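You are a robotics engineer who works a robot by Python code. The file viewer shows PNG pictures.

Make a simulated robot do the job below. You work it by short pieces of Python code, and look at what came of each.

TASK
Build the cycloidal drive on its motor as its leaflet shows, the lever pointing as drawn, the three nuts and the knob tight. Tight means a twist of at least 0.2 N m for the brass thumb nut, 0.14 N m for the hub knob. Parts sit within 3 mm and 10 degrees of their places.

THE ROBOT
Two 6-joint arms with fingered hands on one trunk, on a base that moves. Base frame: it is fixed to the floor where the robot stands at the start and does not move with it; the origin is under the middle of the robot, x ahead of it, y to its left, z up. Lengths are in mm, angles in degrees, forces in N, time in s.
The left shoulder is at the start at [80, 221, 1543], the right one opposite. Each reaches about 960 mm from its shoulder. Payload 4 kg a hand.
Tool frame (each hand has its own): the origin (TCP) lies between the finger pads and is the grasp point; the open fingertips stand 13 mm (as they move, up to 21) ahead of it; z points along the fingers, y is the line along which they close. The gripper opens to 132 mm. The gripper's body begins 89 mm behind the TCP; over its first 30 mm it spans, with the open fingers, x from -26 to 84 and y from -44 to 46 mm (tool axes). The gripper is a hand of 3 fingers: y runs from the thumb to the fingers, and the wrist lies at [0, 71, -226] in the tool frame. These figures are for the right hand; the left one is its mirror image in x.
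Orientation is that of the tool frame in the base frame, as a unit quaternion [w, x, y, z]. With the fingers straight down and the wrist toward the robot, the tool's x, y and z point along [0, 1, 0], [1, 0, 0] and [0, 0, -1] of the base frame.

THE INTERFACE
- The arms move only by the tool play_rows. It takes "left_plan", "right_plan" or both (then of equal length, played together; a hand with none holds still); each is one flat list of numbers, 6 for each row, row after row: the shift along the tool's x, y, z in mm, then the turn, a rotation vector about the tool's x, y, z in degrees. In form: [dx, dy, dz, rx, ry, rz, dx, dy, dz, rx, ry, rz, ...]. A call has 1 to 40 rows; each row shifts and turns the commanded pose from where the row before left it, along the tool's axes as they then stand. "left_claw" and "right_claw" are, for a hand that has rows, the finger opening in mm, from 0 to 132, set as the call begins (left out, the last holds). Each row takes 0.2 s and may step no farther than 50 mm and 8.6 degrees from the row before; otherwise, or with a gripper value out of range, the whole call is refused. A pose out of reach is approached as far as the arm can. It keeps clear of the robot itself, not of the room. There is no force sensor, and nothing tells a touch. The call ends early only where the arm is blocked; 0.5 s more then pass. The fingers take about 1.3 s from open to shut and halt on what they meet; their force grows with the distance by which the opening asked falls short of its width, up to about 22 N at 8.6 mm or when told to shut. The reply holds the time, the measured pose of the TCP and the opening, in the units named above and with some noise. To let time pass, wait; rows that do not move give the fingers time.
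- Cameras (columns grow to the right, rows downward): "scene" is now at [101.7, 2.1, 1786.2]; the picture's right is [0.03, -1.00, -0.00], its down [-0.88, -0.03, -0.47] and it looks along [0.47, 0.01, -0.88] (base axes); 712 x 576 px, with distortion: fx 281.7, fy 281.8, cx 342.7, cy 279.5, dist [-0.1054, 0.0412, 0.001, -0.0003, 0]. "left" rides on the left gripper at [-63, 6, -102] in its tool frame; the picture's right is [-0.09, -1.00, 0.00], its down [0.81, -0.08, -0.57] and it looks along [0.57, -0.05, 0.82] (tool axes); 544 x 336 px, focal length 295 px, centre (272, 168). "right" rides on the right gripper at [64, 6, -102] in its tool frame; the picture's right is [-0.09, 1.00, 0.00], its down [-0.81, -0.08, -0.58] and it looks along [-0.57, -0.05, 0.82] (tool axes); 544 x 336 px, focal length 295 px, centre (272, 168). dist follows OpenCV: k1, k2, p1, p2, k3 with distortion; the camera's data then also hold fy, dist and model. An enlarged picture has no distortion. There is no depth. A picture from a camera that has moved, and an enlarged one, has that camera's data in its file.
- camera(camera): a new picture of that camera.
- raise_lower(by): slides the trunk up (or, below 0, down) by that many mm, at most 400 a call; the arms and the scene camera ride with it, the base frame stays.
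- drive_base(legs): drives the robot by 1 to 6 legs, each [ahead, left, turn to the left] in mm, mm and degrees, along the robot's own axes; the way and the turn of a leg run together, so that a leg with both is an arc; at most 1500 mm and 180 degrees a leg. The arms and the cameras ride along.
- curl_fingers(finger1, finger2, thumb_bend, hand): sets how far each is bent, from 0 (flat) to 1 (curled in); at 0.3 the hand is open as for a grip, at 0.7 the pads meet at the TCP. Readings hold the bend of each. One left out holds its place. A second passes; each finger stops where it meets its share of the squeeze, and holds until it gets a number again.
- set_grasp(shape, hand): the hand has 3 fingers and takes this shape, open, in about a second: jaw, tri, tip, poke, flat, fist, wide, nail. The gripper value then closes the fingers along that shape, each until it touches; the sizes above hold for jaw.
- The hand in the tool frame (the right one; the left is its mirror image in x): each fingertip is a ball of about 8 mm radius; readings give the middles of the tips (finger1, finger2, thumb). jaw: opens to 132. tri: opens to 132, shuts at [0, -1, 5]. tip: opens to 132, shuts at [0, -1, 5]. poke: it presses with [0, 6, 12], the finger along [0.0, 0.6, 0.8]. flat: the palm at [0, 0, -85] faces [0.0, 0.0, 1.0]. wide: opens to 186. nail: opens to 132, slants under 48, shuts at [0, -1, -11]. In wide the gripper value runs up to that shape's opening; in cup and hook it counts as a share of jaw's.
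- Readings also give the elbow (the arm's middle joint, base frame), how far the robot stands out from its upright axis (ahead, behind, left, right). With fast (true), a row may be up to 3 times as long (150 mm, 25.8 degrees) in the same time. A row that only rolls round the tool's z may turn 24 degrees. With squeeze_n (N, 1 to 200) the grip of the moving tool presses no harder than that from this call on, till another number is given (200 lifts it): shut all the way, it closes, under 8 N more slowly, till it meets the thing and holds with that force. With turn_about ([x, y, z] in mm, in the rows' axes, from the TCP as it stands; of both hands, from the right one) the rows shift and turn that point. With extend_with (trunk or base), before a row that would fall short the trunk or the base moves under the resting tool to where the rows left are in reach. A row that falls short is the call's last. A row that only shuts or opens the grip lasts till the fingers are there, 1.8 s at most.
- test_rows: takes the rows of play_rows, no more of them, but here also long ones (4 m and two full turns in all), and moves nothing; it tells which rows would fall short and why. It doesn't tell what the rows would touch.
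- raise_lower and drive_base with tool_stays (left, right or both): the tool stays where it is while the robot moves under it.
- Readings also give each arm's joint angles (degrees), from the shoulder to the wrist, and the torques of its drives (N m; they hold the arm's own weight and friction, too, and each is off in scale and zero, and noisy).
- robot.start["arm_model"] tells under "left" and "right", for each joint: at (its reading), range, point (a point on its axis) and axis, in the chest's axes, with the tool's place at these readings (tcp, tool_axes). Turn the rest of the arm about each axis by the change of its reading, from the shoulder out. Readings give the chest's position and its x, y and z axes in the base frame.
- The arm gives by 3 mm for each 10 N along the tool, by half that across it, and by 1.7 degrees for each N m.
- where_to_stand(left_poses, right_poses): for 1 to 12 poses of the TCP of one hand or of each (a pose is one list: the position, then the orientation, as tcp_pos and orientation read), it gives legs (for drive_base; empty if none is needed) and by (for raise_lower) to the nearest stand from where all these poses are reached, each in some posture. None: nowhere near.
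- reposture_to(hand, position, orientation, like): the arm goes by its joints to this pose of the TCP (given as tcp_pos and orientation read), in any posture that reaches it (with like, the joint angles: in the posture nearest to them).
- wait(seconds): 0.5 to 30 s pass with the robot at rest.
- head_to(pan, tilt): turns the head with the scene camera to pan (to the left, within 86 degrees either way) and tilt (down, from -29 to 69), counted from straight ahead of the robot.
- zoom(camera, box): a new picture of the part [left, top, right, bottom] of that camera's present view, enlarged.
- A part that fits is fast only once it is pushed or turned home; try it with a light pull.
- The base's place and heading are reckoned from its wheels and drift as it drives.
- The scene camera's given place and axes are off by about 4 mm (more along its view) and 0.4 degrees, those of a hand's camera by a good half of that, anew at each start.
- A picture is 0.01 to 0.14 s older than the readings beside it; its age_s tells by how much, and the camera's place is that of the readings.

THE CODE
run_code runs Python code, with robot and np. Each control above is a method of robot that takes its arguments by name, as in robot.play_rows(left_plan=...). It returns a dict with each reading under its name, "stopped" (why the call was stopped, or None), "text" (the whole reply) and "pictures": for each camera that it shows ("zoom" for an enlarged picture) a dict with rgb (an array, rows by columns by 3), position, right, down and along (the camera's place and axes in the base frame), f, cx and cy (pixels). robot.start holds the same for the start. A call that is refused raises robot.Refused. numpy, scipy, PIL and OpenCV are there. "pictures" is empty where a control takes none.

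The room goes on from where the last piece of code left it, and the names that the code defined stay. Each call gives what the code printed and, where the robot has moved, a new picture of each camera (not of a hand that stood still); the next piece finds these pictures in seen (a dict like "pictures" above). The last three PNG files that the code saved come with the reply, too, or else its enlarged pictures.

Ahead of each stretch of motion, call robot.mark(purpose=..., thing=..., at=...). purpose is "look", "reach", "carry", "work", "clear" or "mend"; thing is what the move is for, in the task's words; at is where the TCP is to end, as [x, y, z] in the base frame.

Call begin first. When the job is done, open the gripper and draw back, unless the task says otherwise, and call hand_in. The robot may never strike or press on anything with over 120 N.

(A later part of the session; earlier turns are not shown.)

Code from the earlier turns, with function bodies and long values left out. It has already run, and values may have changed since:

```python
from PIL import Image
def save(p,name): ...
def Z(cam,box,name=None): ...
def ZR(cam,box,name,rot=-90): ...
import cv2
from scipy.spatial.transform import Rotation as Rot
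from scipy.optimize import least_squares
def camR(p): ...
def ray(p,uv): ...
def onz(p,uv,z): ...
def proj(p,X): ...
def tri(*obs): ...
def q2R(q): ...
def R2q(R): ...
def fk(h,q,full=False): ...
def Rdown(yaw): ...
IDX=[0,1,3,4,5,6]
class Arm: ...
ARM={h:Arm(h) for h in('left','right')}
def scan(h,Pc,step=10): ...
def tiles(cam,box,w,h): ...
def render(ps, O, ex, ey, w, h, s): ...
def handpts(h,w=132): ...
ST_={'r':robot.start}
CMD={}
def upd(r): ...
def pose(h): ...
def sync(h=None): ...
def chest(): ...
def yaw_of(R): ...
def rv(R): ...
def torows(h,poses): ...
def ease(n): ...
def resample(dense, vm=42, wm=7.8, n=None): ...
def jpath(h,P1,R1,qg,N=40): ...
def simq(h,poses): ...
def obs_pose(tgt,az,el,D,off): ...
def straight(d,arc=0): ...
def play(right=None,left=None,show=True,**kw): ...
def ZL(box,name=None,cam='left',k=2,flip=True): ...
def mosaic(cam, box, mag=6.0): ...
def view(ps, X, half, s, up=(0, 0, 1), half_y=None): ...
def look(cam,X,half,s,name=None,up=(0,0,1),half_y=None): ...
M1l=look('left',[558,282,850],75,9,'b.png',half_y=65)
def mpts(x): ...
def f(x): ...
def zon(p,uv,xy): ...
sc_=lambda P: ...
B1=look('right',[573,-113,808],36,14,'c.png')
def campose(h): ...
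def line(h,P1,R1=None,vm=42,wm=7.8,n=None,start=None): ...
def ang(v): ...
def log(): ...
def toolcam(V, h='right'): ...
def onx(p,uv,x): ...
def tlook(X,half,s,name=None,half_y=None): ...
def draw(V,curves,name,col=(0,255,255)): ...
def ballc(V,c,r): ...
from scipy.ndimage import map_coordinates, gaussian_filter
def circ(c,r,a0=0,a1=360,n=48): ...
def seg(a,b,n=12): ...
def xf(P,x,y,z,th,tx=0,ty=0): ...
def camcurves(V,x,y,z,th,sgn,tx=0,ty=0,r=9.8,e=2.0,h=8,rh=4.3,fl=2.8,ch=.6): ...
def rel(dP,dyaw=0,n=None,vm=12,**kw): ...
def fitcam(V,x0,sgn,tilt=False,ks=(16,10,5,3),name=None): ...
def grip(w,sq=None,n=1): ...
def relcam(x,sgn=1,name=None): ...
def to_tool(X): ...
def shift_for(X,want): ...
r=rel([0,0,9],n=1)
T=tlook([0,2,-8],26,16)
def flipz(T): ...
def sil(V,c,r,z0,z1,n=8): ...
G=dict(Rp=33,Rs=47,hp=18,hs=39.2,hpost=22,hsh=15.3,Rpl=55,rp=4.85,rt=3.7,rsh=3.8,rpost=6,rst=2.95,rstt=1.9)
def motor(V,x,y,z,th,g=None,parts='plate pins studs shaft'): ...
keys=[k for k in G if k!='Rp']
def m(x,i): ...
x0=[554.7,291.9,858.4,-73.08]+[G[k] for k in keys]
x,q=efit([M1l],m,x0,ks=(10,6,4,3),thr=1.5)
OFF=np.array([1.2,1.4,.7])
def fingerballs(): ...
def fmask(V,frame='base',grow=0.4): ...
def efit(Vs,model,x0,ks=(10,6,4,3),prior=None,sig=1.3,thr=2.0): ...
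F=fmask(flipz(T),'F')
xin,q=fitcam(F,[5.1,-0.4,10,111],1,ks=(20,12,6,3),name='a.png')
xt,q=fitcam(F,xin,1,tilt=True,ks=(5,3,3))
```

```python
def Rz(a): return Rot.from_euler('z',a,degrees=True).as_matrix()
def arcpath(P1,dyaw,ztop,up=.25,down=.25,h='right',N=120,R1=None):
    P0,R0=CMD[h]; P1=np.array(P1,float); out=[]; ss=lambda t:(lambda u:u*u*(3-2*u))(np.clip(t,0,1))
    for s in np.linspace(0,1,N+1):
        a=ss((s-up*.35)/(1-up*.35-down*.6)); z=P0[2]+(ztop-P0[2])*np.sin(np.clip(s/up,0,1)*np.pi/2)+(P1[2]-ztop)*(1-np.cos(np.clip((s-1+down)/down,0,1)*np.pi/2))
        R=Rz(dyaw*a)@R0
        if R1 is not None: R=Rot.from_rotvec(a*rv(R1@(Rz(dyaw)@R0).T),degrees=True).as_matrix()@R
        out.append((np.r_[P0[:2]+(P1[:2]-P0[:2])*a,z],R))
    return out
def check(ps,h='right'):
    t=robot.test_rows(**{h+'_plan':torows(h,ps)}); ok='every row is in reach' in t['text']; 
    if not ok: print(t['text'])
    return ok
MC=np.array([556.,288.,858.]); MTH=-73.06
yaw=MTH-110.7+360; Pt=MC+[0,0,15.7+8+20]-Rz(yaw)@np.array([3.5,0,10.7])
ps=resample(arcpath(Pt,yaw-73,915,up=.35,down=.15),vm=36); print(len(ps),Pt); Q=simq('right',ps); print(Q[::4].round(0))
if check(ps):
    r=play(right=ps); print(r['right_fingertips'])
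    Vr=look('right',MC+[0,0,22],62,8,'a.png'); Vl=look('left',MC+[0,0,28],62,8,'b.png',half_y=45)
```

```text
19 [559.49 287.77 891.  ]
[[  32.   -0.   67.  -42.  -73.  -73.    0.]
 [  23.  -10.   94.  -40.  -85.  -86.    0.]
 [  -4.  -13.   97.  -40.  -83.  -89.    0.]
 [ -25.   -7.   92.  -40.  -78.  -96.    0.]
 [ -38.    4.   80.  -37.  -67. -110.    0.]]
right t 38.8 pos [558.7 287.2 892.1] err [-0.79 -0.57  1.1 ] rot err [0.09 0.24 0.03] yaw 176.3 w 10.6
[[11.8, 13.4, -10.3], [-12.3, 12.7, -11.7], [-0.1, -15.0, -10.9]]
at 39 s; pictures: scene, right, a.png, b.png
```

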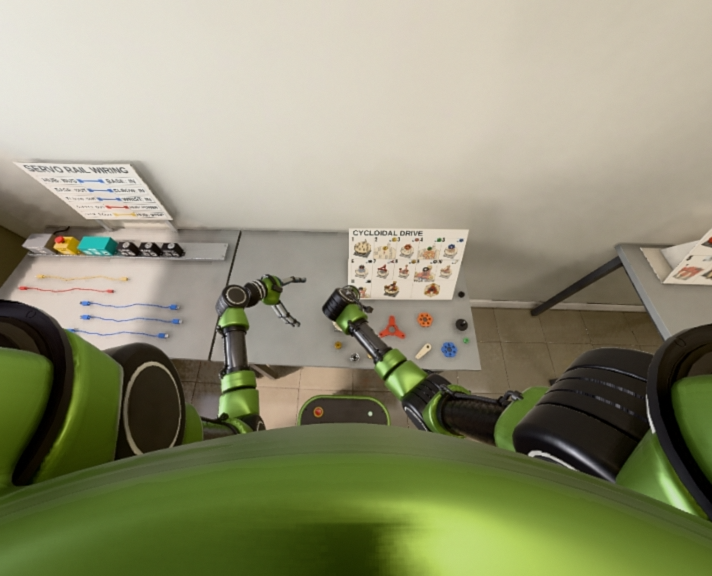

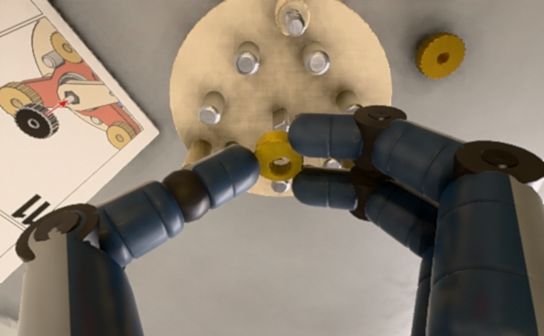

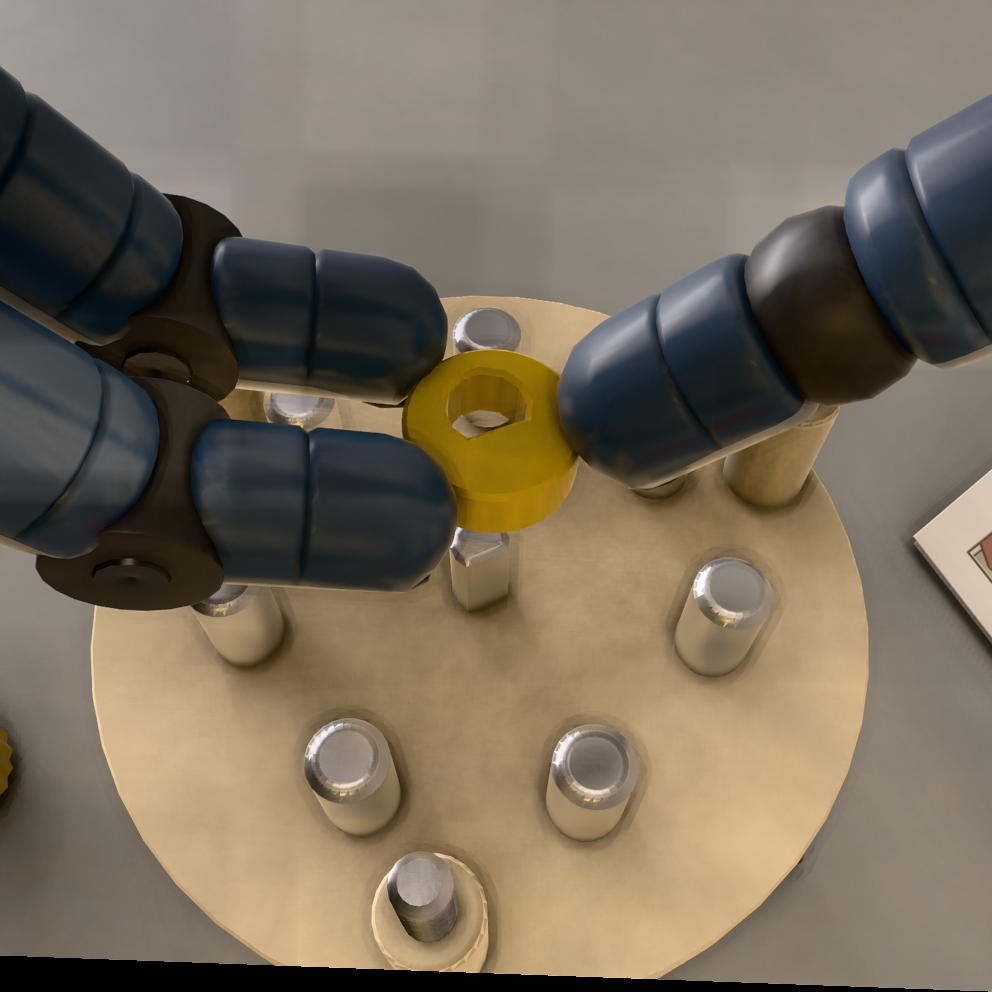

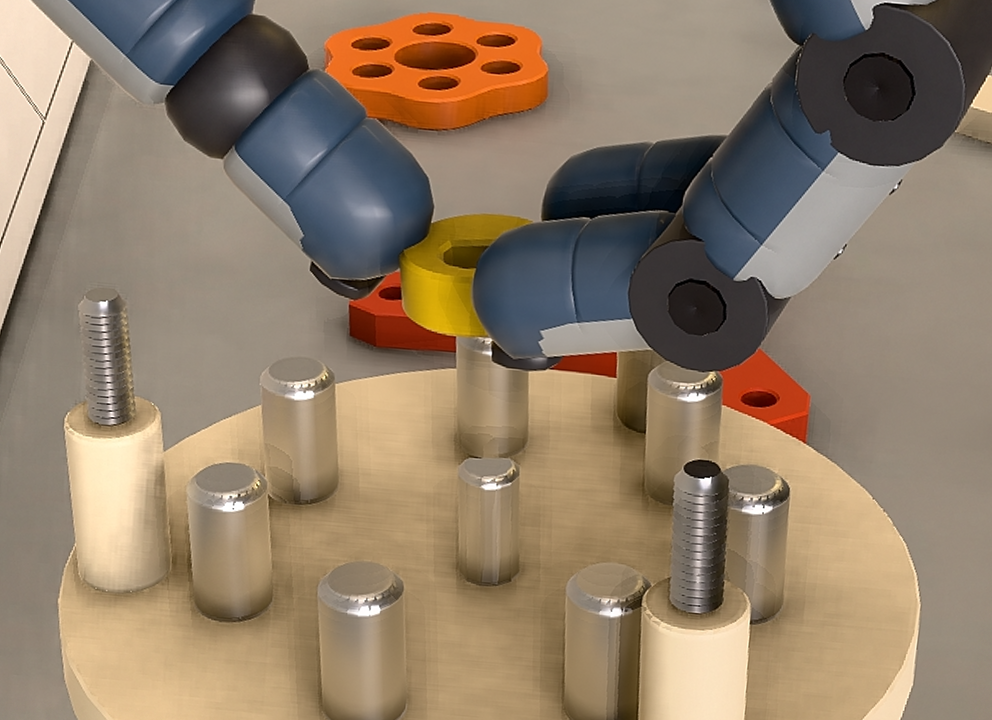

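```python
def toframe(V,O,R):
    W=dict(V,position=R.T@(V['position']-O),right=R.T@V['right'],down=R.T@V['down'],along=R.T@V['along']); return W
def MR(x): return Rot.from_rotvec([x[4],x[5],0],degrees=True).as_matrix()@Rz(x[3])
MP={'left':np.array([555,291.7,858,-73.06,0,0]),'right':np.array([556,288,858,-73.06,0,0])}
def fitmotor(V,cam,parts='plate pins studs',ks=(22,12,6,3,3),name=None,extra=None):
    x0=MP[cam].copy()
    def m(x,i):
        R=MR(x); W={'position':R.T@(V['position']-x[:3])}
        C=motor(W,0,0,0,0,parts=parts)+(extra(W) if extra else [])
        return [c@R.T+x[:3] for c in C]
    # coarse shift search on the gradient picture
    g=gaussian_filter(V['rgb'].astype(float),(1.5,1.5,0)); gy,gx=np.gradient(g,axis=(0,1))
    U=[proj(V,c) for c in m(x0,0)]; Tn=np.vstack([np.gradient(u,axis=0) for u in U]); U=np.vstack(U); Tn/=np.linalg.norm(Tn,axis=1)[:,None]; N=np.c_[-Tn[:,1],Tn[:,0]]
    H,W_=g.shape[:2]; best=(-1,0,0)
    for du in range(-44,45,2):
        for dv in range(-44,45,2):
            u=np.clip(np.round(U[:,0]+du).astype(int),0,W_-1);v=np.clip(np.round(U[:,1]+dv).astype(int),0,H-1)
            s=np.minimum(np.linalg.norm(gx[v,u]*N[:,:1]+gy[v,u]*N[:,1:],axis=1),8)
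            if 'mask' in V: s=s*~V['mask'][v,u]
            s=s.sum()
            if s>best[0]: best=(s,du,dv)
    D=(x0[:3]+[0,0,12]-V['position'])@V['along']; x0[:3]+=(best[1]*V['right']+best[2]*V['down'])*D/V['f']; x0[4:]=0
    x,q=efit([V],m,x0,ks=(8,5,3,3),prior=[5,5,5,2,.1,.1],thr=1.5)
    if name: draw(V,m(x,0),name,(255,0,255))
    return x,q
def both(z=25,half=62,s=8,parts='plate pins studs',cams=('right','left'),names=(None,None),extra=None):
    out={}
    for cam,nm in zip(cams,names):
        V=look(cam,MP[cam][:3]+[0,0,z],half,s,half_y=None if cam=='right' else half*.85); fmask(V,grow=.5 if cam=='right' else 3)
        x,q=fitmotor(V,cam,parts,name=nm,extra=extra); MP[cam]=x; print(cam,'motor',x,q); out[cam]=toframe(V,x[:3],MR(x))
    return out
def tcpM():
    P,R=campose('right'); x=MP['right']; return MR(x).T@(P-x[:3]),MR(x).T@R
def F2M(v): P,R=tcpM(); return P+R@np.array([v[1],v[0],-v[2]])
Vs=both()
g0=F2M(xin[:3]); a0=yaw_of(tcpM()[1])+xin[3]; print('pred',g0,a0)
def camfit(Vl,x0,sgn,ks=(10,6,3,3),prior=None):
    m=lambda x,i:camcurves(Vl[i],*x[:4],sgn,*x[4:6],r=9.72,rh=4.26,fl=2.86)
    x,q=efit(Vl,m,x0,ks=ks,prior=prior); return x,q,m
x,q,m=camfit([Vs['right']],np.r_[g0,a0,0,0],1); print('right only',x,q)
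x,q,m=camfit([Vs['right'],Vs['left']],x,1); print('both',x,q)
def show2(Vs,m,x,c,half=30,name='a.png',parts='pins studs shaft'):
    ims=[]
    for i,(k,V) in enumerate(Vs.items()):
        draw(V,(m(x,i) if m else [])+(motor(V,0,0,0,0,parts=parts) if parts else []),'/tmp/t.png'); im=Image.open('/tmp/t.png'); u,v=proj(V,c)[0]; s=V['f']/np.linalg.norm(np.array(c)-V['position'])*half
        ims.append(np.array(im.crop((int(u-s),int(v-s),int(u+s),int(v+s))).resize((600,600),Image.LANCZOS)))
    Image.fromarray(np.hstack(ims)).save(name)
show2(Vs,m,x,[0,0,28],36)
```

```text
right motor [553.45 286.   857.16 -72.79  -0.32   0.08] (0.51, 155, 207)
left motor [555.6  292.43 857.78 -73.14   0.02   0.14] (0.5, 257, 325)
pred [-0.01  0.98 45.94] -0.24254283180974312
right only [-0.34  1.43 44.48 -0.98 -2.44  1.55] (0.3, 73, 77)
both [ 0.09  1.23 45.27 -2.27 -3.28  0.85] (0.47, 81, 89)
at 39 s; pictures: t.png, a.png
```

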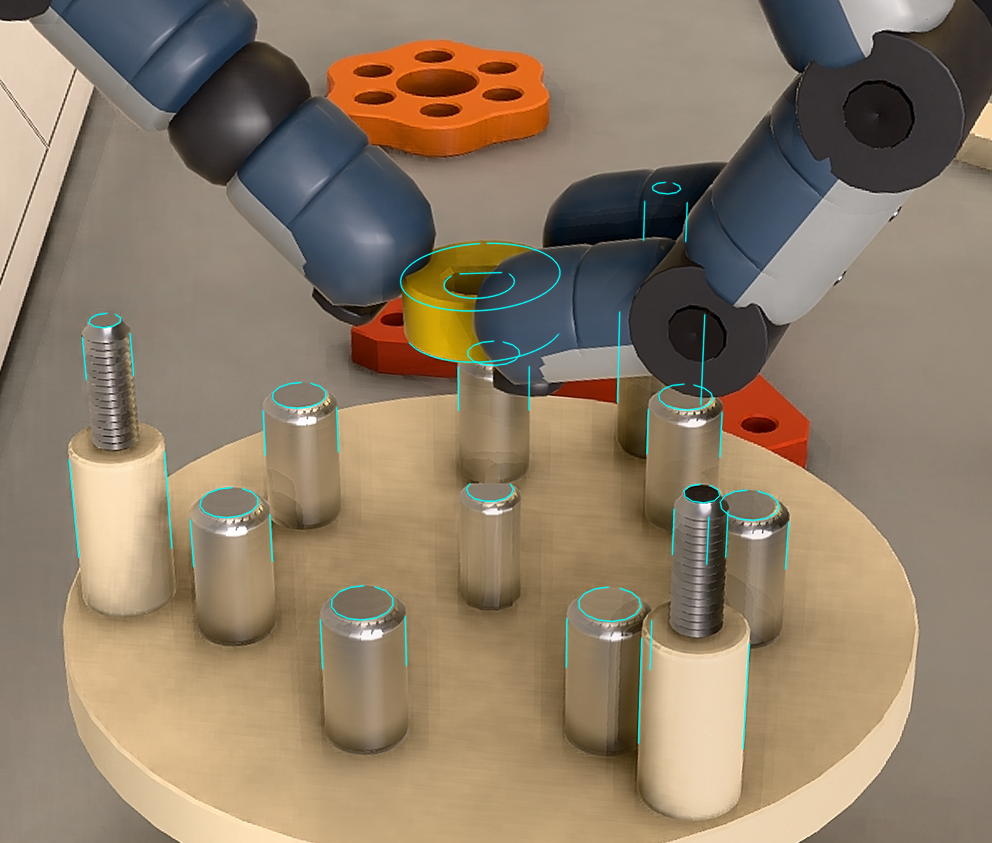

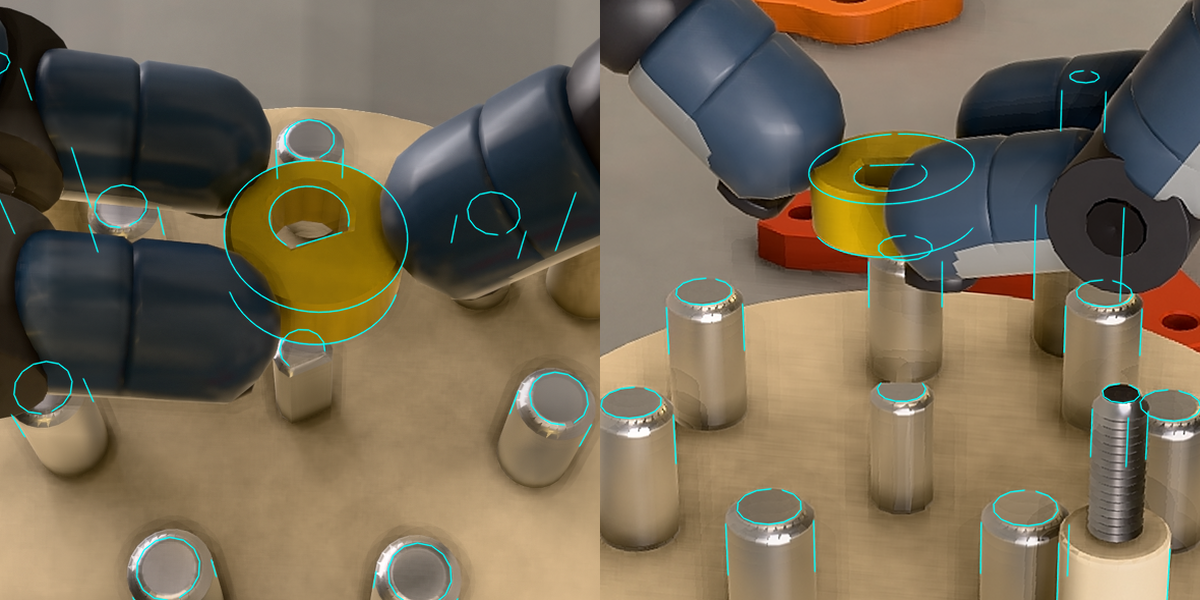

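```python
def drawn(V,curves,col=(0,255,255)):
    im=V['rgb'].copy()
    for c in curves:
        uv=proj(V,c)
        if len(uv)==1: cv2.drawMarker(im,tuple(np.round(uv[0]).astype(int).tolist()),col,cv2.MARKER_CROSS,10,1)
        else: cv2.polylines(im,[np.round(uv*16).astype(np.int32)],False,col,1,cv2.LINE_AA,4)
    return Image.fromarray(im)
def show2(Vs,m,x,c,half=30,name='a.png',parts='',px=560):
    ims=[]
    for i,(k,V) in enumerate(Vs.items()):
        im=drawn(V,(m(x,i) if m else [])+(motor(V,0,0,0,0,parts=parts) if parts else [])); u,v=proj(V,c)[0]; s=V['f']/np.linalg.norm(np.array(c)-V['position'])*half
        ims.append(np.array(im.crop((int(u-s),int(v-s),int(u+s),int(v+s))).resize((px,px),Image.LANCZOS)))
    Image.fromarray(np.hstack(ims)).save(name)
def mmove(d,dth=0,about=None,tilt=(0,0),vm=8,n=None,**kw):
    # move by d in the motor frame, turning about the point 'about' (motor frame)
    RM=Rz(MP['right'][3]); Pm,_=tcpM(); dR=Rot.from_rotvec([tilt[0],tilt[1],dth],degrees=True).as_matrix()
    a=Pm if about is None else np.array(about,float); dP=RM@(a+np.array(d,float)+dR@(Pm-a)-Pm)
    P,R=CMD['right']; return play(right=line('right',P+dP,RM@dR@RM.T@R,vm=vm,n=n),**kw)
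bot=xf(np.array([[0,0,-8.]]),*x)[0]; print(bot)
r=mmove([-bot[0],-bot[1],17.5-bot[2]],1.2,about=bot,tilt=(1,0))
Vs=both(z=20); xp=np.r_[0,0.3,25.5,0,-2,1]
x,q,m=camfit([Vs['right'],Vs['left']],xp,1); print(x,q,xf(np.array([[0,0,-8.]]),*x)[0]); show2(Vs,m,x,[0,0,20],36,parts='shaft')
```

```text
[-0.03  0.78 37.28]
right t 40.0 pos [558.6 286.7 872.6] err [-0.2  -0.9   1.32] rot err [-0.   -0.03  0.05] yaw 177.5 w 10.5
right motor [552.9  286.41 856.62 -72.66  -0.42   0.19] (0.46, 159, 200)
left motor [555.59 292.38 857.77 -73.19  -0.01   0.16] (0.47, 215, 263)
[-0.04  1.4  24.91 -0.86  0.55  1.54] (0.26, 86, 93) [-0.26  1.48 16.91]
at 40 s; pictures: scene, right, a.png
```

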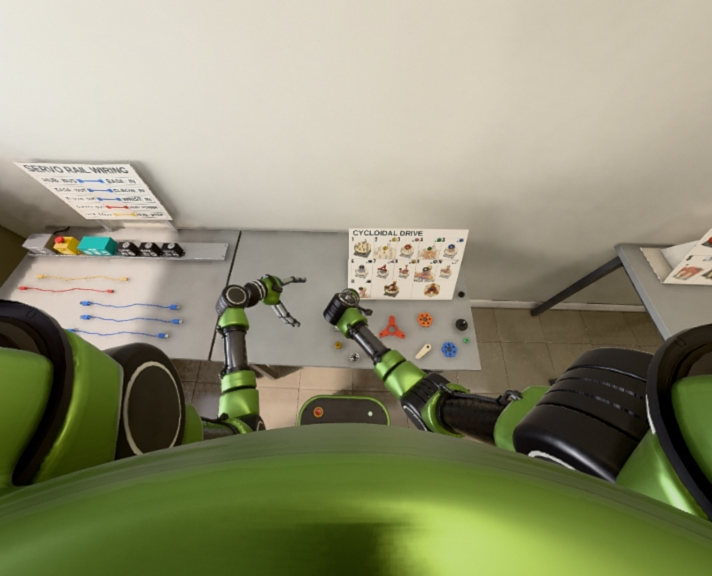

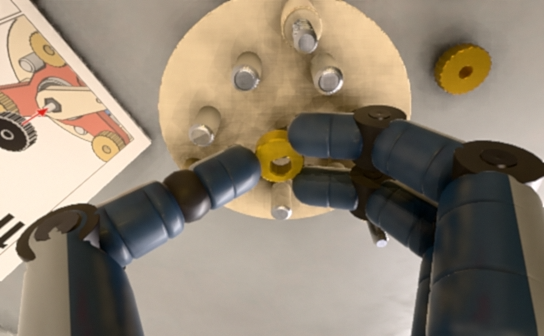

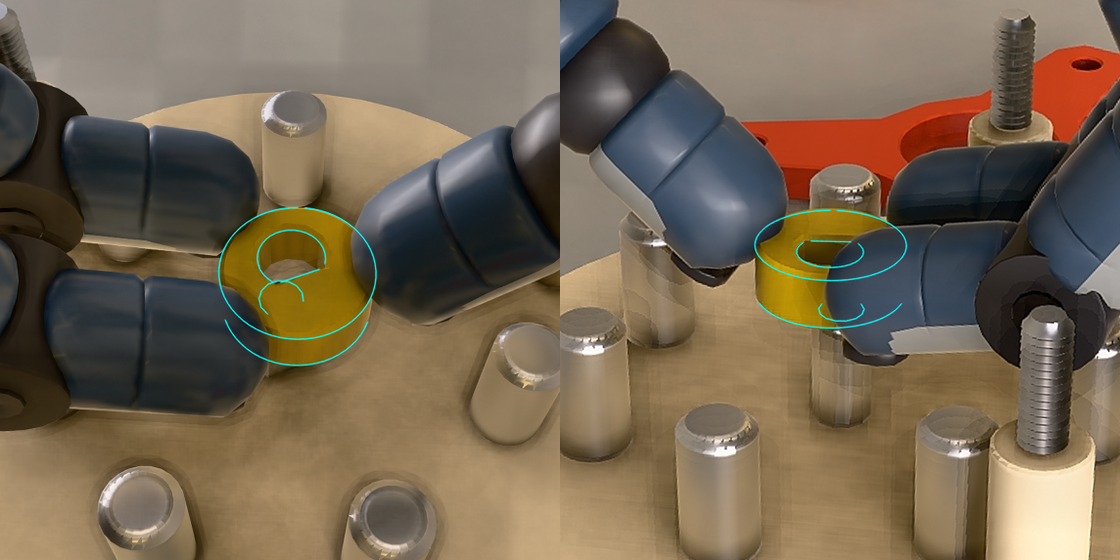

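```python
def meas_cam(xp,sgn,z=20,parts='plate pins studs'):
    global Vs
    Vs=both(z=z,parts=parts); x,q,m=camfit([Vs['right'],Vs['left']],xp,sgn); b=xf(np.array([[0,0,-8.]]),*x)[0]
    print('cam',x,q,'bottom',b,'tcpM',tcpM()[0]); show2(Vs,m,x,[0,0,z],36); return x,b
r=mmove([0.25,-1.45,-0.3],0.6,about=[0,1.4,17],n=1)
x,b=meas_cam(np.r_[0,0.2,24.7,0,0.5,1.5],1)
```

```text
right t 40.6 pos [556.7 285.7 870.2] err [-0.79 -1.27 -0.78] rot err [-0.09 -0.11 -0.15] yaw 177.9 w 10.5
right motor [553.31 285.44 857.36 -72.75  -0.4    0.09] (0.46, 162, 199)
left motor [555.62 292.34 857.72 -73.19  -0.01   0.17] (0.48, 221, 269)
cam [ 0.83 -0.5  24.12 -0.25  0.43  1.4 ] (0.43, 91, 96) bottom [ 0.64 -0.44 16.12] tcpM [ 1.8   3.06 13.88]
at 41 s; pictures: scene, a.png
```

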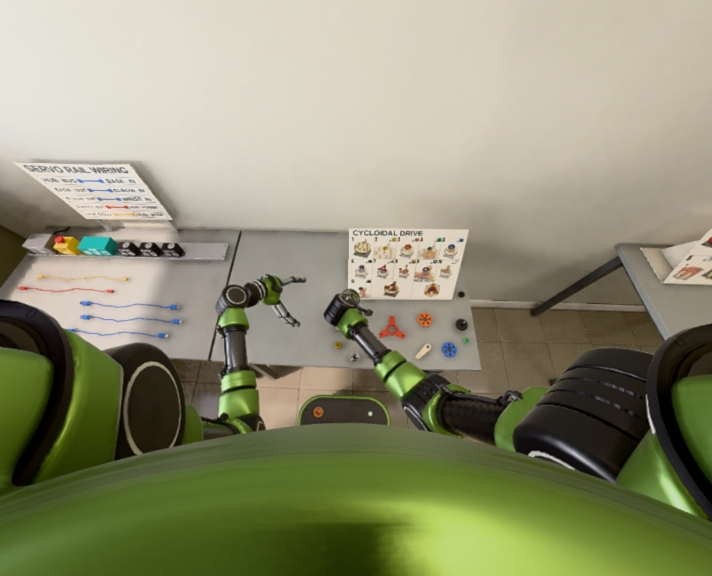

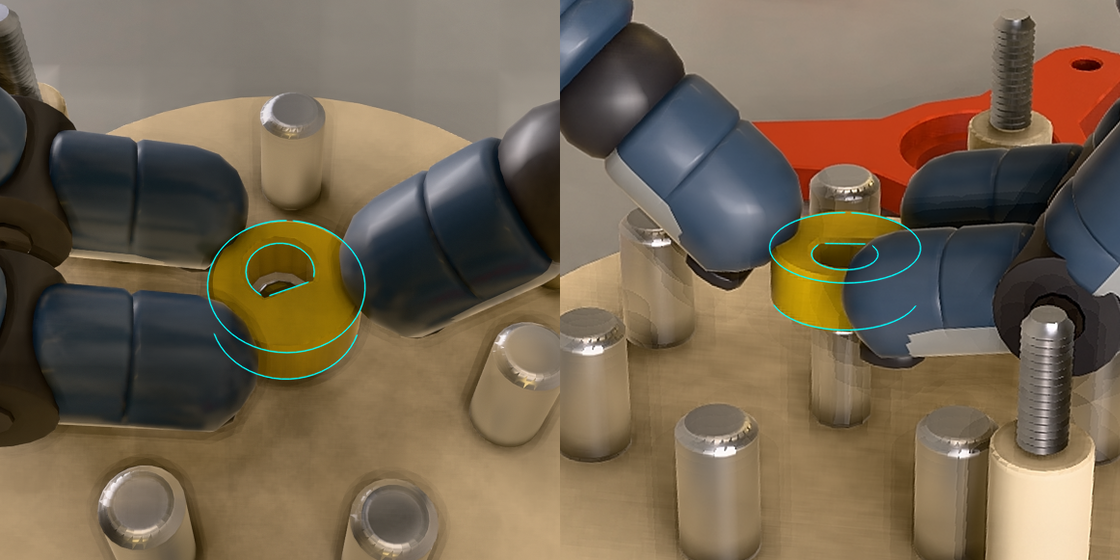

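```python
def mpath(steps,**kw):
    RM=Rz(MP['right'][3]); P,R=CMD['right']; ps=[]
    for d in steps: P=P+RM@np.array(d,float); ps.append((P,R))
    return play(right=ps,**kw)
r=mpath([[-.45,.3,-.8],[0,0,-1.5],[0,0,-1.7],[0,0,-1.7]]); print(r['right_fingertips'])
x,b=meas_cam(np.r_[0,0,18.5,0,0.5,1.5],1,z=16)
```

```text
right t 41.6 pos [556.4 287.6 865.9] err [-1.24  0.11  0.62] rot err [-0.09 -0.11 -0.15] yaw 177.9 w 10.5
[[12.0, 13.4, -9.7], [-12.3, 12.7, -11.7], [0.2, -14.3, -11.9]]
right motor [554.04 285.42 856.39 -72.85  -0.34  -0.01] (0.49, 161, 203)
left motor [555.54 292.33 857.7  -73.18  -0.02   0.17] (0.49, 212, 252)
cam [-0.1  -0.37 19.1   0.28  0.65  1.02] (0.44, 93, 94) bottom [-0.24 -0.28 11.1 ] tcpM [0.87 3.21 8.92]
at 42 s; pictures: scene, right, a.png
```

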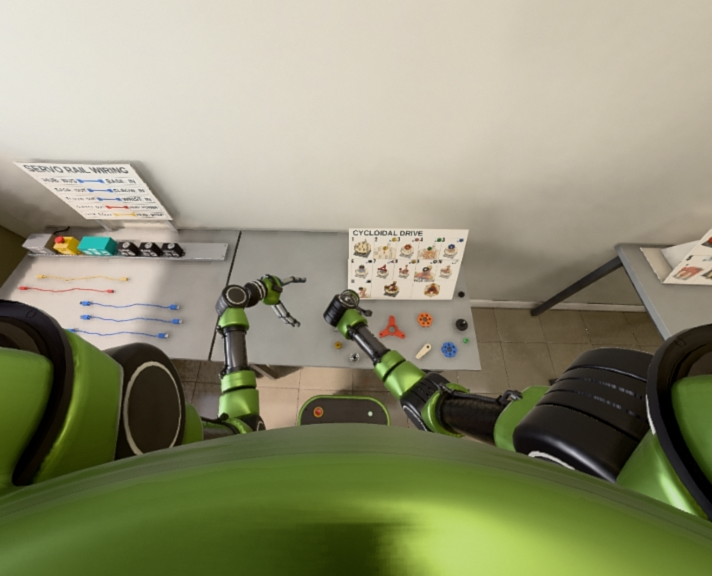

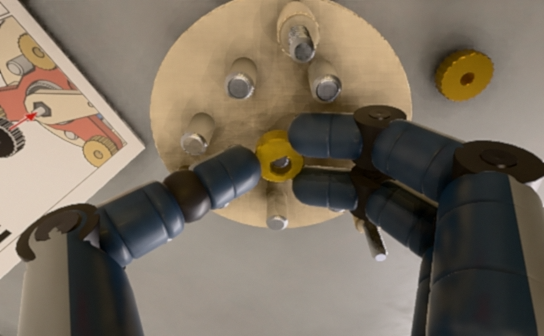

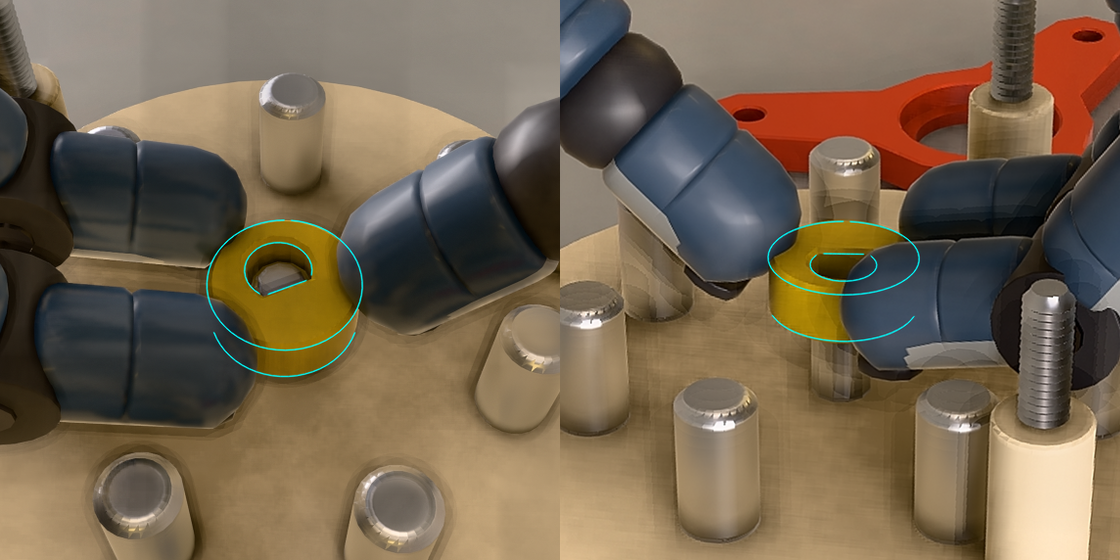

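```python
robot.mark(purpose='clear',thing='yellow cam',at=[557,287,880])
r=mpath([[0,0,0],[0,0,.5],[0,0,1],[0,0,4],[0,0,6]],right_claw=24); print(r['right_fingertips'])
Vs=both(z=12); show2(Vs,lambda x,i:camcurves(list(Vs.values())[i],0,0,8,0,1),None,[0,0,12],36)
```

```text
right t 43.9 pos [557.2 287.1 876.8] err [-0.44 -0.39  0.02] rot err [-0.09 -0.11 -0.15] yaw 177.9 w 23.5
[[11.2, 19.4, -11.0], [-12.4, 21.4, -9.2], [-0.2, -20.1, -11.7]]
right motor [553.17 286.32 856.79 -72.91  -0.34   0.05] (0.51, 164, 227)
left motor [555.55 292.38 857.73 -73.2   -0.01   0.18] (0.47, 230, 277)
at 44 s; pictures: scene, right, a.png
```

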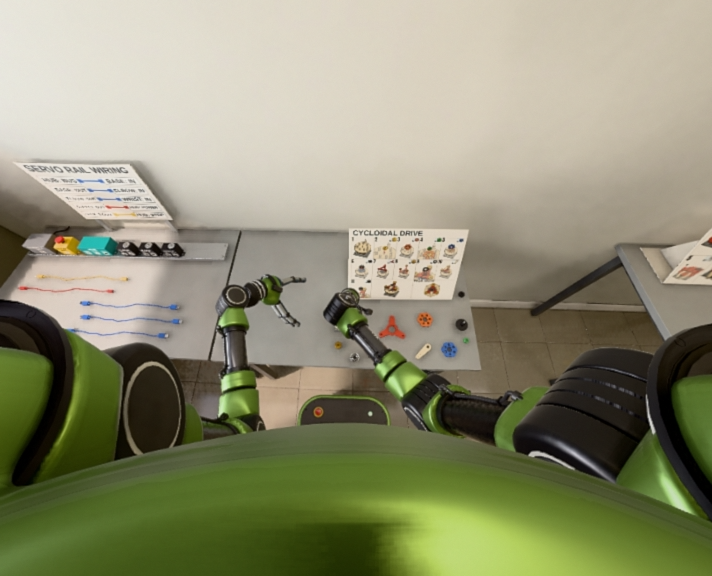

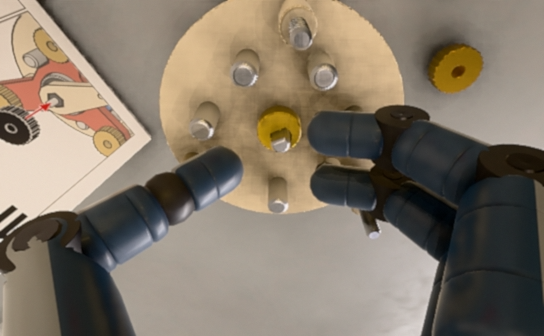

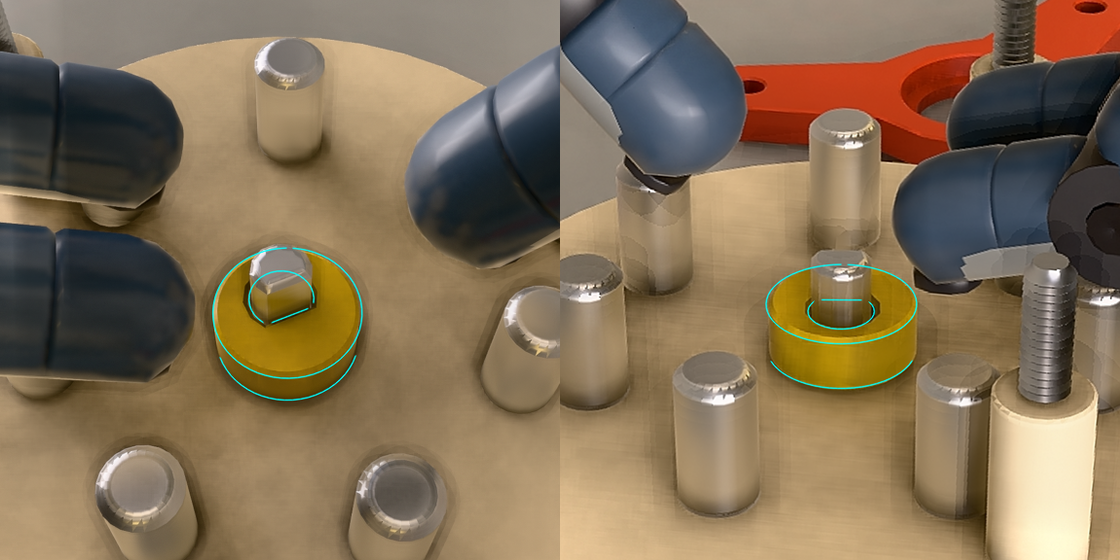

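```python
def cyc(off,n=120):
    # outline with a valley at angle 0
    t=np.linspace(0,2*np.pi,n+1)[:-1]+np.pi/n; z=33*np.exp(1j*t)-2*np.exp(7j*t); d=33j*np.exp(1j*t)-14j*np.exp(7j*t); p=z+off*1j*d/abs(d)
    return np.c_[p.real,p.imag,np.zeros(n)]
DG=dict(c=5.4,rc=10.05,Rh=18,rh=4.75,h=8,ch=.6)
def disccurves(V,x,y,z,th,tx=0,ty=0,kind='orange',g=None):
    # th: direction of a small hole; origin at the top face
    g=g or DG; ch=g['ch']; o=cyc(g['c'])
    if kind=='orange': o=o@Rz(30).T
    C=[o-[0,0,ch],circ([0,0,-ch],g['rc'],0,354,48)]
    a=ang(V['position']-np.array([x,y,z]))-th
    for k in range(6): C.append(circ([g['Rh']*np.cos(k*np.pi/3),g['Rh']*np.sin(k*np.pi/3),-ch],g['rh'],a+95,a+265,9)); C.append(circ([g['Rh']*np.cos(k*np.pi/3),g['Rh']*np.sin(k*np.pi/3),0],g['rh']+ch,a-30,a+30,4))
    return [xf(k,x,y,z,th,tx,ty) for k in C]
hs=np.array([onz(B1,u,808) for u in[(307,268),(552,267),(681,450),(560,648),(300,651),(178,454)]]); c=hs.mean(0); a0=ang(hs[0]-c); print(c,[round(ang(h-c)%60,1) for h in hs],np.linalg.norm(hs-c,axis=1))
ks_=['c','rc','Rh','rh']
m=lambda x,i:disccurves(B1,x[0],x[1],808.3,x[2],kind='blue',g=dict(DG,**dict(zip(ks_,x[3:]))))
x,q=efit([B1],m,[c[0],c[1],a0]+[DG[k] for k in ks_],ks=(10,6,3,3)); print(x,q); BLUE=x[:3].copy(); DG.update(dict(zip(ks_,x[3:])))
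Os=look('scene',[662,0,808],45,6,'b.png')
drawn(B1,m(x,0)).resize((700,700)).save('a.png')
```

```text
[ 572.03 -106.28  808.  ] [np.float64(17.0), np.float64(16.6), np.float64(16.9), np.float64(17.1), np.float64(16.8), np.float64(16.6)] [18.12 18.02 18.1  18.1  18.11 18.12]
[ 572.   -106.18   76.83    5.27   10.06   18.12    4.85] (0.34, 190, 246)
at 44 s; pictures: b.png, a.png
```

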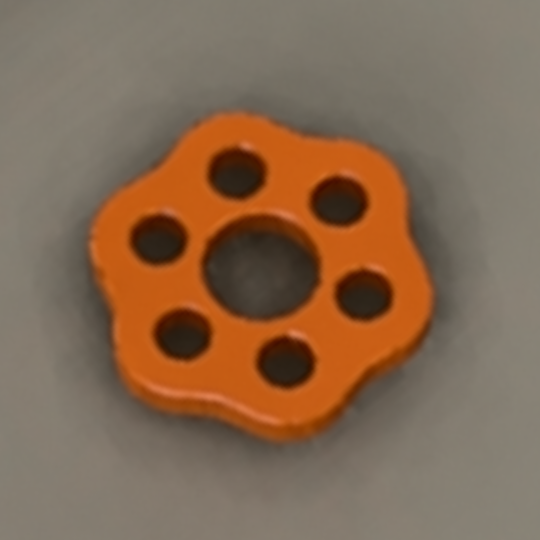

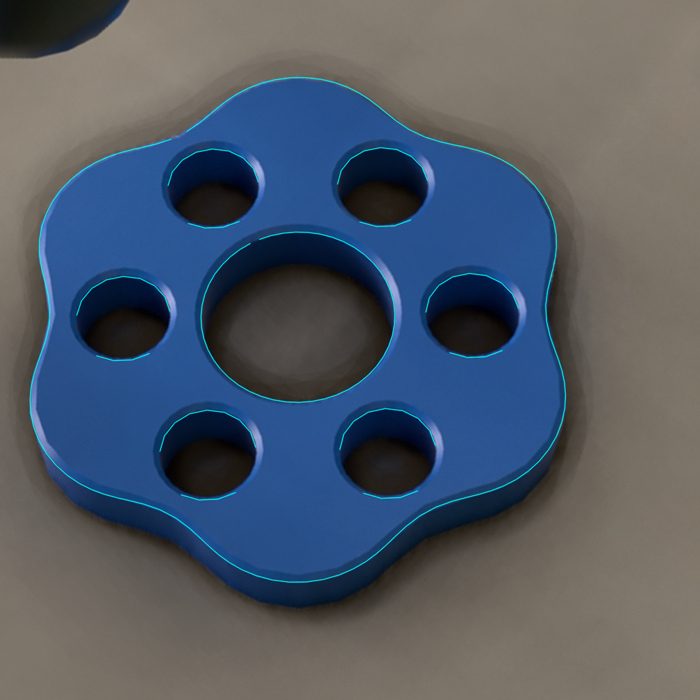

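```python
DG.update(c=5.42,rc=10.0,Rh=18,rh=4.8)
hs=np.array([onz(Os,u,808) for u in[(237,174),(339,201),(364,295),(286,361),(182,334),(158,238)]]); oc=hs.mean(0); oa=np.mean([ang(h-oc)%60 for h in hs]); print(oc,oa,np.linalg.norm(hs-oc,axis=1).mean())
cp,cr=chest(); sh=cp+cr@np.array([74,-221,0]); print('shoulder',sh)
def qat(P,yaw,side=None):
    A=ARM['right']; cp,cr=chest(); az=ang(np.array(P)-(cp+cr@np.array([74,-221,0]))); relz=(yaw-az+180)%360-180
    q,e=A.ik(cr.T@(np.array(P,float)-cp),cr.T@Rdown(yaw),[17-az,10,0,70,-np.sign(relz)*30,-90,-relz*.85],n=150); return round(relz),q[IDX].round(0),round(e,1)
for k in range(6): y_=oa+24.2+60*k-180; print(round(y_,1),qat([oc[0],oc[1],798],y_))
print('place',qat([553,286,868],54.2-73))
```

```text
[663.1    1.17 808.  ] 51.16619548473947 17.881189186537878
shoulder [ 257.58  -36.66 1584.61]
-104.6 (-110, array([ 22.,  11.,  50.,  46., -62.,  77.]), np.float64(0.0))
-44.6 (-50, array([ 19.,  33.,  12.,  27., -78.,  30.]), np.float64(1.9))
15.4 (10, array([ 10.,  26.,  29.,  -5., -94.,  -7.]), np.float64(15.2))
75.4 (70, array([  3.,  23.,  31., -35., -79., -46.]), np.float64(0.0))
135.4 (130, array([  3.,   6.,  56., -46., -49., -94.]), np.float64(0.0))
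195.4 (-170, array([ 14.,   2.,  61.,  19., -25., 154.]), np.float64(0.0))
place (-66, array([-22.,  19.,  51.,  33., -93.,  54.]), np.float64(0.0))
at 44 s; pictures: none, as the robot has not moved
```

```python
from scipy.ndimage import gaussian_filter1d, maximum_filter1d
def relax(d,h='right'):
    A=ARM[h]; lo,hi=A.lo.copy(),A.hi.copy(); A.lo[5]=-170
    Q=simq(h,d); A.lo=lo
    ex=np.maximum(0,-Q[:,4]-112.5)
    if ex.max()<=0: return d
    n=len(d); t=gaussian_filter1d(maximum_filter1d(ex*1.25,n//6+1),n/30); t*=np.clip(np.minimum(np.arange(n),n-1-np.arange(n))/(n*.08),0,1); print('tilt up to',t.max().round(1))
    cp,cr=chest(); sh=cp+cr@ARM[h].pt[0]; out=[]
    for (p,r),a in zip(d,t):
        u=(p-sh)*[1,1,0]; u/=np.linalg.norm(u); out.append((p,Rot.from_rotvec(np.cross(u,[0,0,1])*a,degrees=True).as_matrix()@r))
    return out
def travel(P1,yaw,ztop,up=.3,down=.3,vm=40,dyaw=None,tilt=None,**kw):
    P0,R0=CMD['right']; cp,cr=chest(); sh=cp+cr@ARM['right'].pt[0]; w=lambda a:(a+180)%360-180
    if dyaw is None:
        a0,a1=ang(P0-sh),ang(np.array(P1)-sh); dyaw=w(yaw-a1)-w(yaw_of(R0)-a0)+w(a1-a0)
    R1=Rdown(yaw) if tilt is None else tilt@Rdown(yaw)
    ps=resample(relax(arcpath(P1,dyaw,ztop,up,down,R1=R1)),vm=vm); print('rows',len(ps),'dyaw',round(dyaw))
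    for i in range(0,len(ps),40):
        if not check(ps[i:i+40]): return None
        r=play(right=ps[i:i+40],**kw)
    print(r['right_fingertips']); return r
robot.mark(purpose='reach',thing='orange disc',at=[661,2,800])
r=travel([661,1,830],75.4,915,up=.3,down=.4,right_claw=62,squeeze_n=200)
def fitdisc(Vl,x0,kind,tilt=False,ks=(20,10,5,3,3),prior=None):
    m=lambda x,i:disccurves(Vl[i],*x,kind=kind)
    x,q=efit(Vl,m,list(x0[:4])+(list(x0[4:6]) or[0,0] if tilt else []),ks=ks,prior=prior); return x,q,m
V=fmask(look('right',[661,3,808],42,8)); x,q,m=fitdisc([V],[661,4,808.3,oa],'orange',ks=(30,20,10,5,3,3)); print(x,q,to_tool(x[:3])); drawn(V,m(x,0)).save('a.png')
```

```text
rows 18 dyaw -103
right t 48.1 pos [662.   -0.5 830.2] err [ 1.  -1.5  0.2] rot err [ 0.08 -0.24  0.24] yaw 75.6 w 61.7
[[12.0, 38.7, -1.2], [-12.0, 39.1, -1.8], [0.1, -40.4, -3.1]]
[660.8    3.44 809.03  51.45] (0.27, 217, 246) [ 2.77  5.   22.59]
at 48 s; pictures: scene, right, a.png
```

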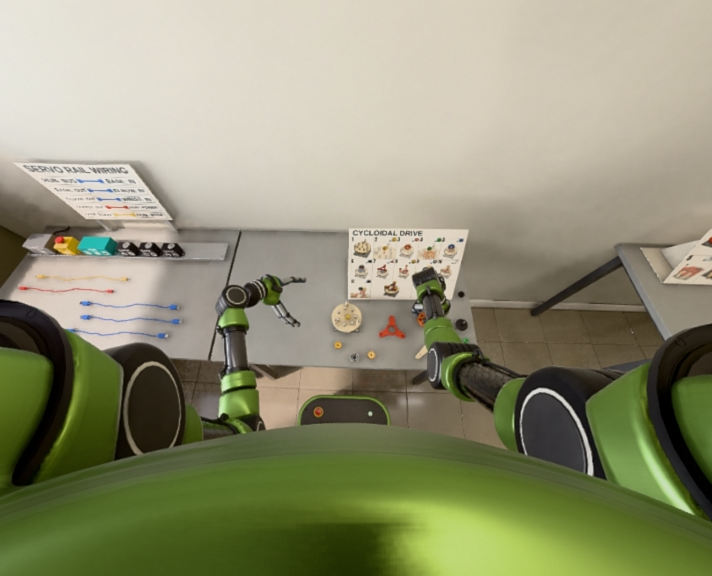

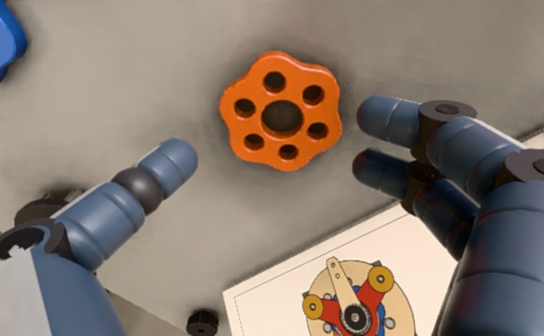

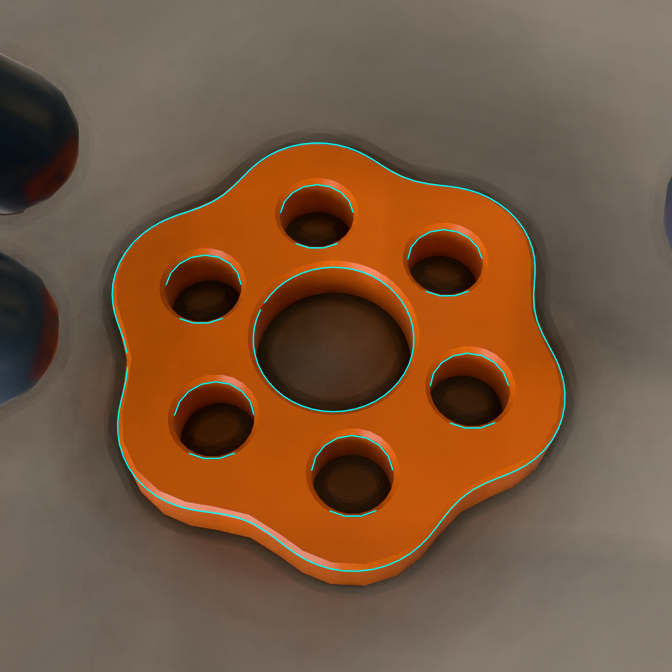

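```python
def contacts(outl,r=7.8):
    # outline points in F axes (x: thumb->fingers), returns ball-centre x for the two fingers and the thumb
    o=[]
    for yl,s in((12,1),(-12,1),(0,-1)):
        k=np.abs(outl[:,1]-yl)<r; o.append(s*np.max(s*outl[k,0]+np.sqrt(r*r-(outl[k,1]-yl)**2)))
    return np.array(o)
yawn=x[3]+24.2; ol=cyc(DG['c'],720)@Rz(30+x[3]-yawn).T; ct=contacts(ol); print(ct,'opening',(ct[0]+ct[1])/2-ct[2]-16)
cy=-((ct[0]+ct[1])/2+ct[2])/2-0.4
d=shift_for(x[:3]-[0,0,8],[1.0,1.4+cy,10]); print(d,cy)
r=rel(d,dyaw=yawn-yaw_of(campose('right')[1]),n=4,right_claw=53); print(r['right_fingertips'])
V=fmask(look('right',x[:3],46,8)); x,q,m=fitdisc([V],x,'orange'); print(x,q,to_tool(x[:3]-[0,0,8])); drawn(V,m(x,0)).save('a.png')
```

```text
[ 33.9   35.24 -34.35] opening 52.91903375976855
[ -0.67   4.44 -20.58] -0.5082309697403332
right t 49.4 pos [660.8   5.5 810.4] err [0.47 0.06 0.98] rot err [ 0.09 -0.24  0.02] yaw 75.6 w 52.5
[[12.5, 34.5, -6.8], [-11.9, 34.8, -8.1], [0.3, -36.1, -9.2]]
[661.01   3.29 808.6   51.55] (0.27, 226, 246) [0.64 0.02 9.74]
at 49 s; pictures: scene, right, a.png
```

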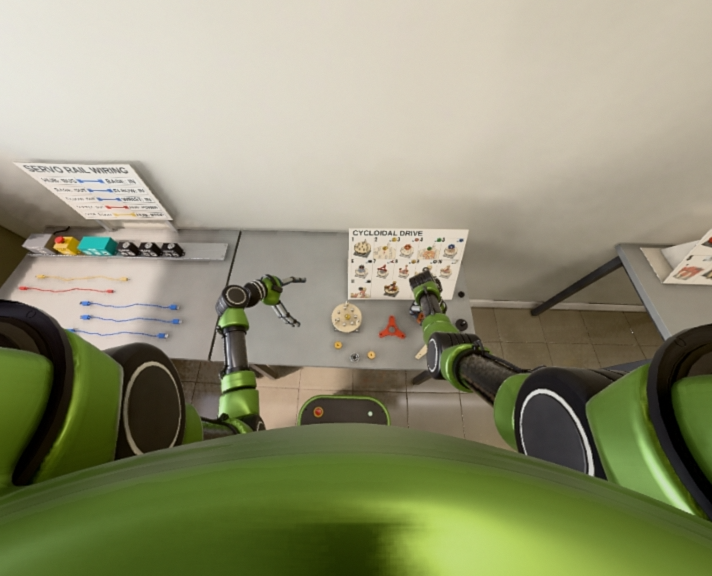

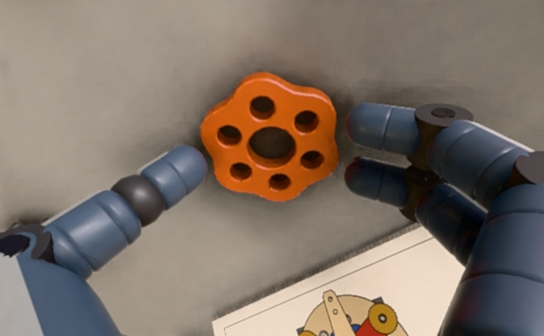

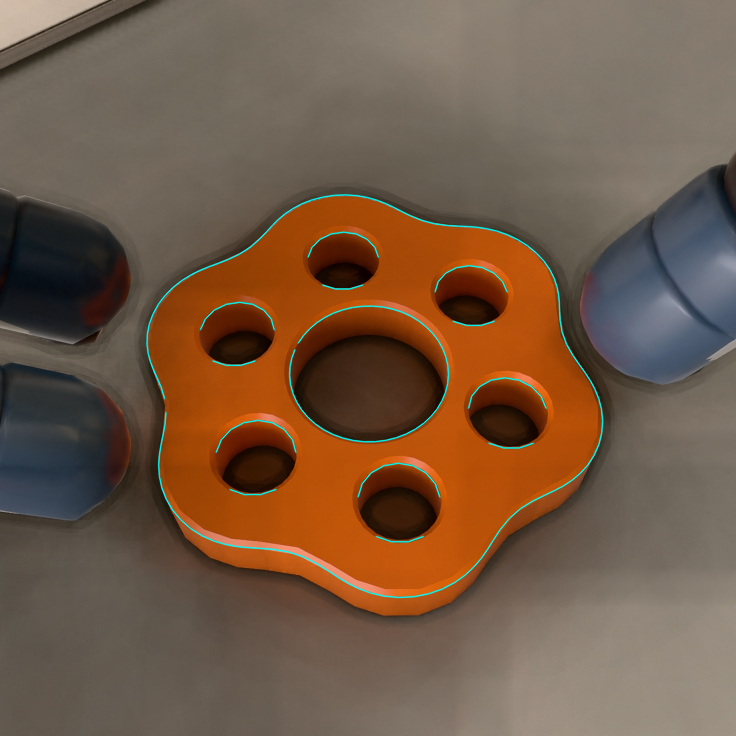

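```python
d=shift_for(x[:3]-[0,0,8],[0.9,0.9,-0.3]); print(d)
r=rel(d,n=3)
r=rel([0,0,-2.2],n=7,right_claw=0,squeeze_n=5); print(r['right_fingertips'])
def inhand(name='a.png',half=46,s=9,c=(0,1,-8)):
    F=fmask(flipz(tlook(c,half,s)),'F'); return F
F=inhand(); x,q,m=fitdisc([F],[0.9,0.9,9.2,-24.2],'orange',tilt=True); print(x,q)
robot.mark(purpose='carry',thing='orange disc',at=[554,284,868])
r=rel([0,0,10],n=1); print(r['right_fingertips'])
F=inhand(); xin,q,m=fitdisc([F],x,'orange',tilt=True); print(xin,q); drawn(F,m(xin,0)).save('a.png')
```

```text
[  0.03  -0.9  -10.04]
right t 50.6 pos [660.4   2.4 801.9] err [ 0.05 -2.14  2.53] rot err [-0.24 -0.08 -0.2 ] yaw 75.4 w 52.5
right t 52.2 pos [660.5   4.2 800. ] err [ 0.15 -0.34  2.83] rot err [-0.24 -0.08 -0.09] yaw 75.5 w 50.2
[[12.2, 31.9, -8.7], [-11.6, 33.6, -9.4], [-0.1, -33.1, -10.6]]
[  1.04   1.16   8.82 -26.37   0.25  -0.29] (0.27, 197, 218)
right t 53.0 pos [659.    5.5 808.1] err [-1.35  0.96  0.93] rot err [-0.13 -0.1  -0.09] yaw 75.5 w 41.2
[[11.6, 28.5, -11.5], [-12.0, 28.7, -11.5], [0.1, -29.5, -12.3]]
[  0.83   1.34   7.81 -25.78  -4.73   3.71] (0.61, 41, 209)
at 54 s; pictures: scene, right, a.png
```

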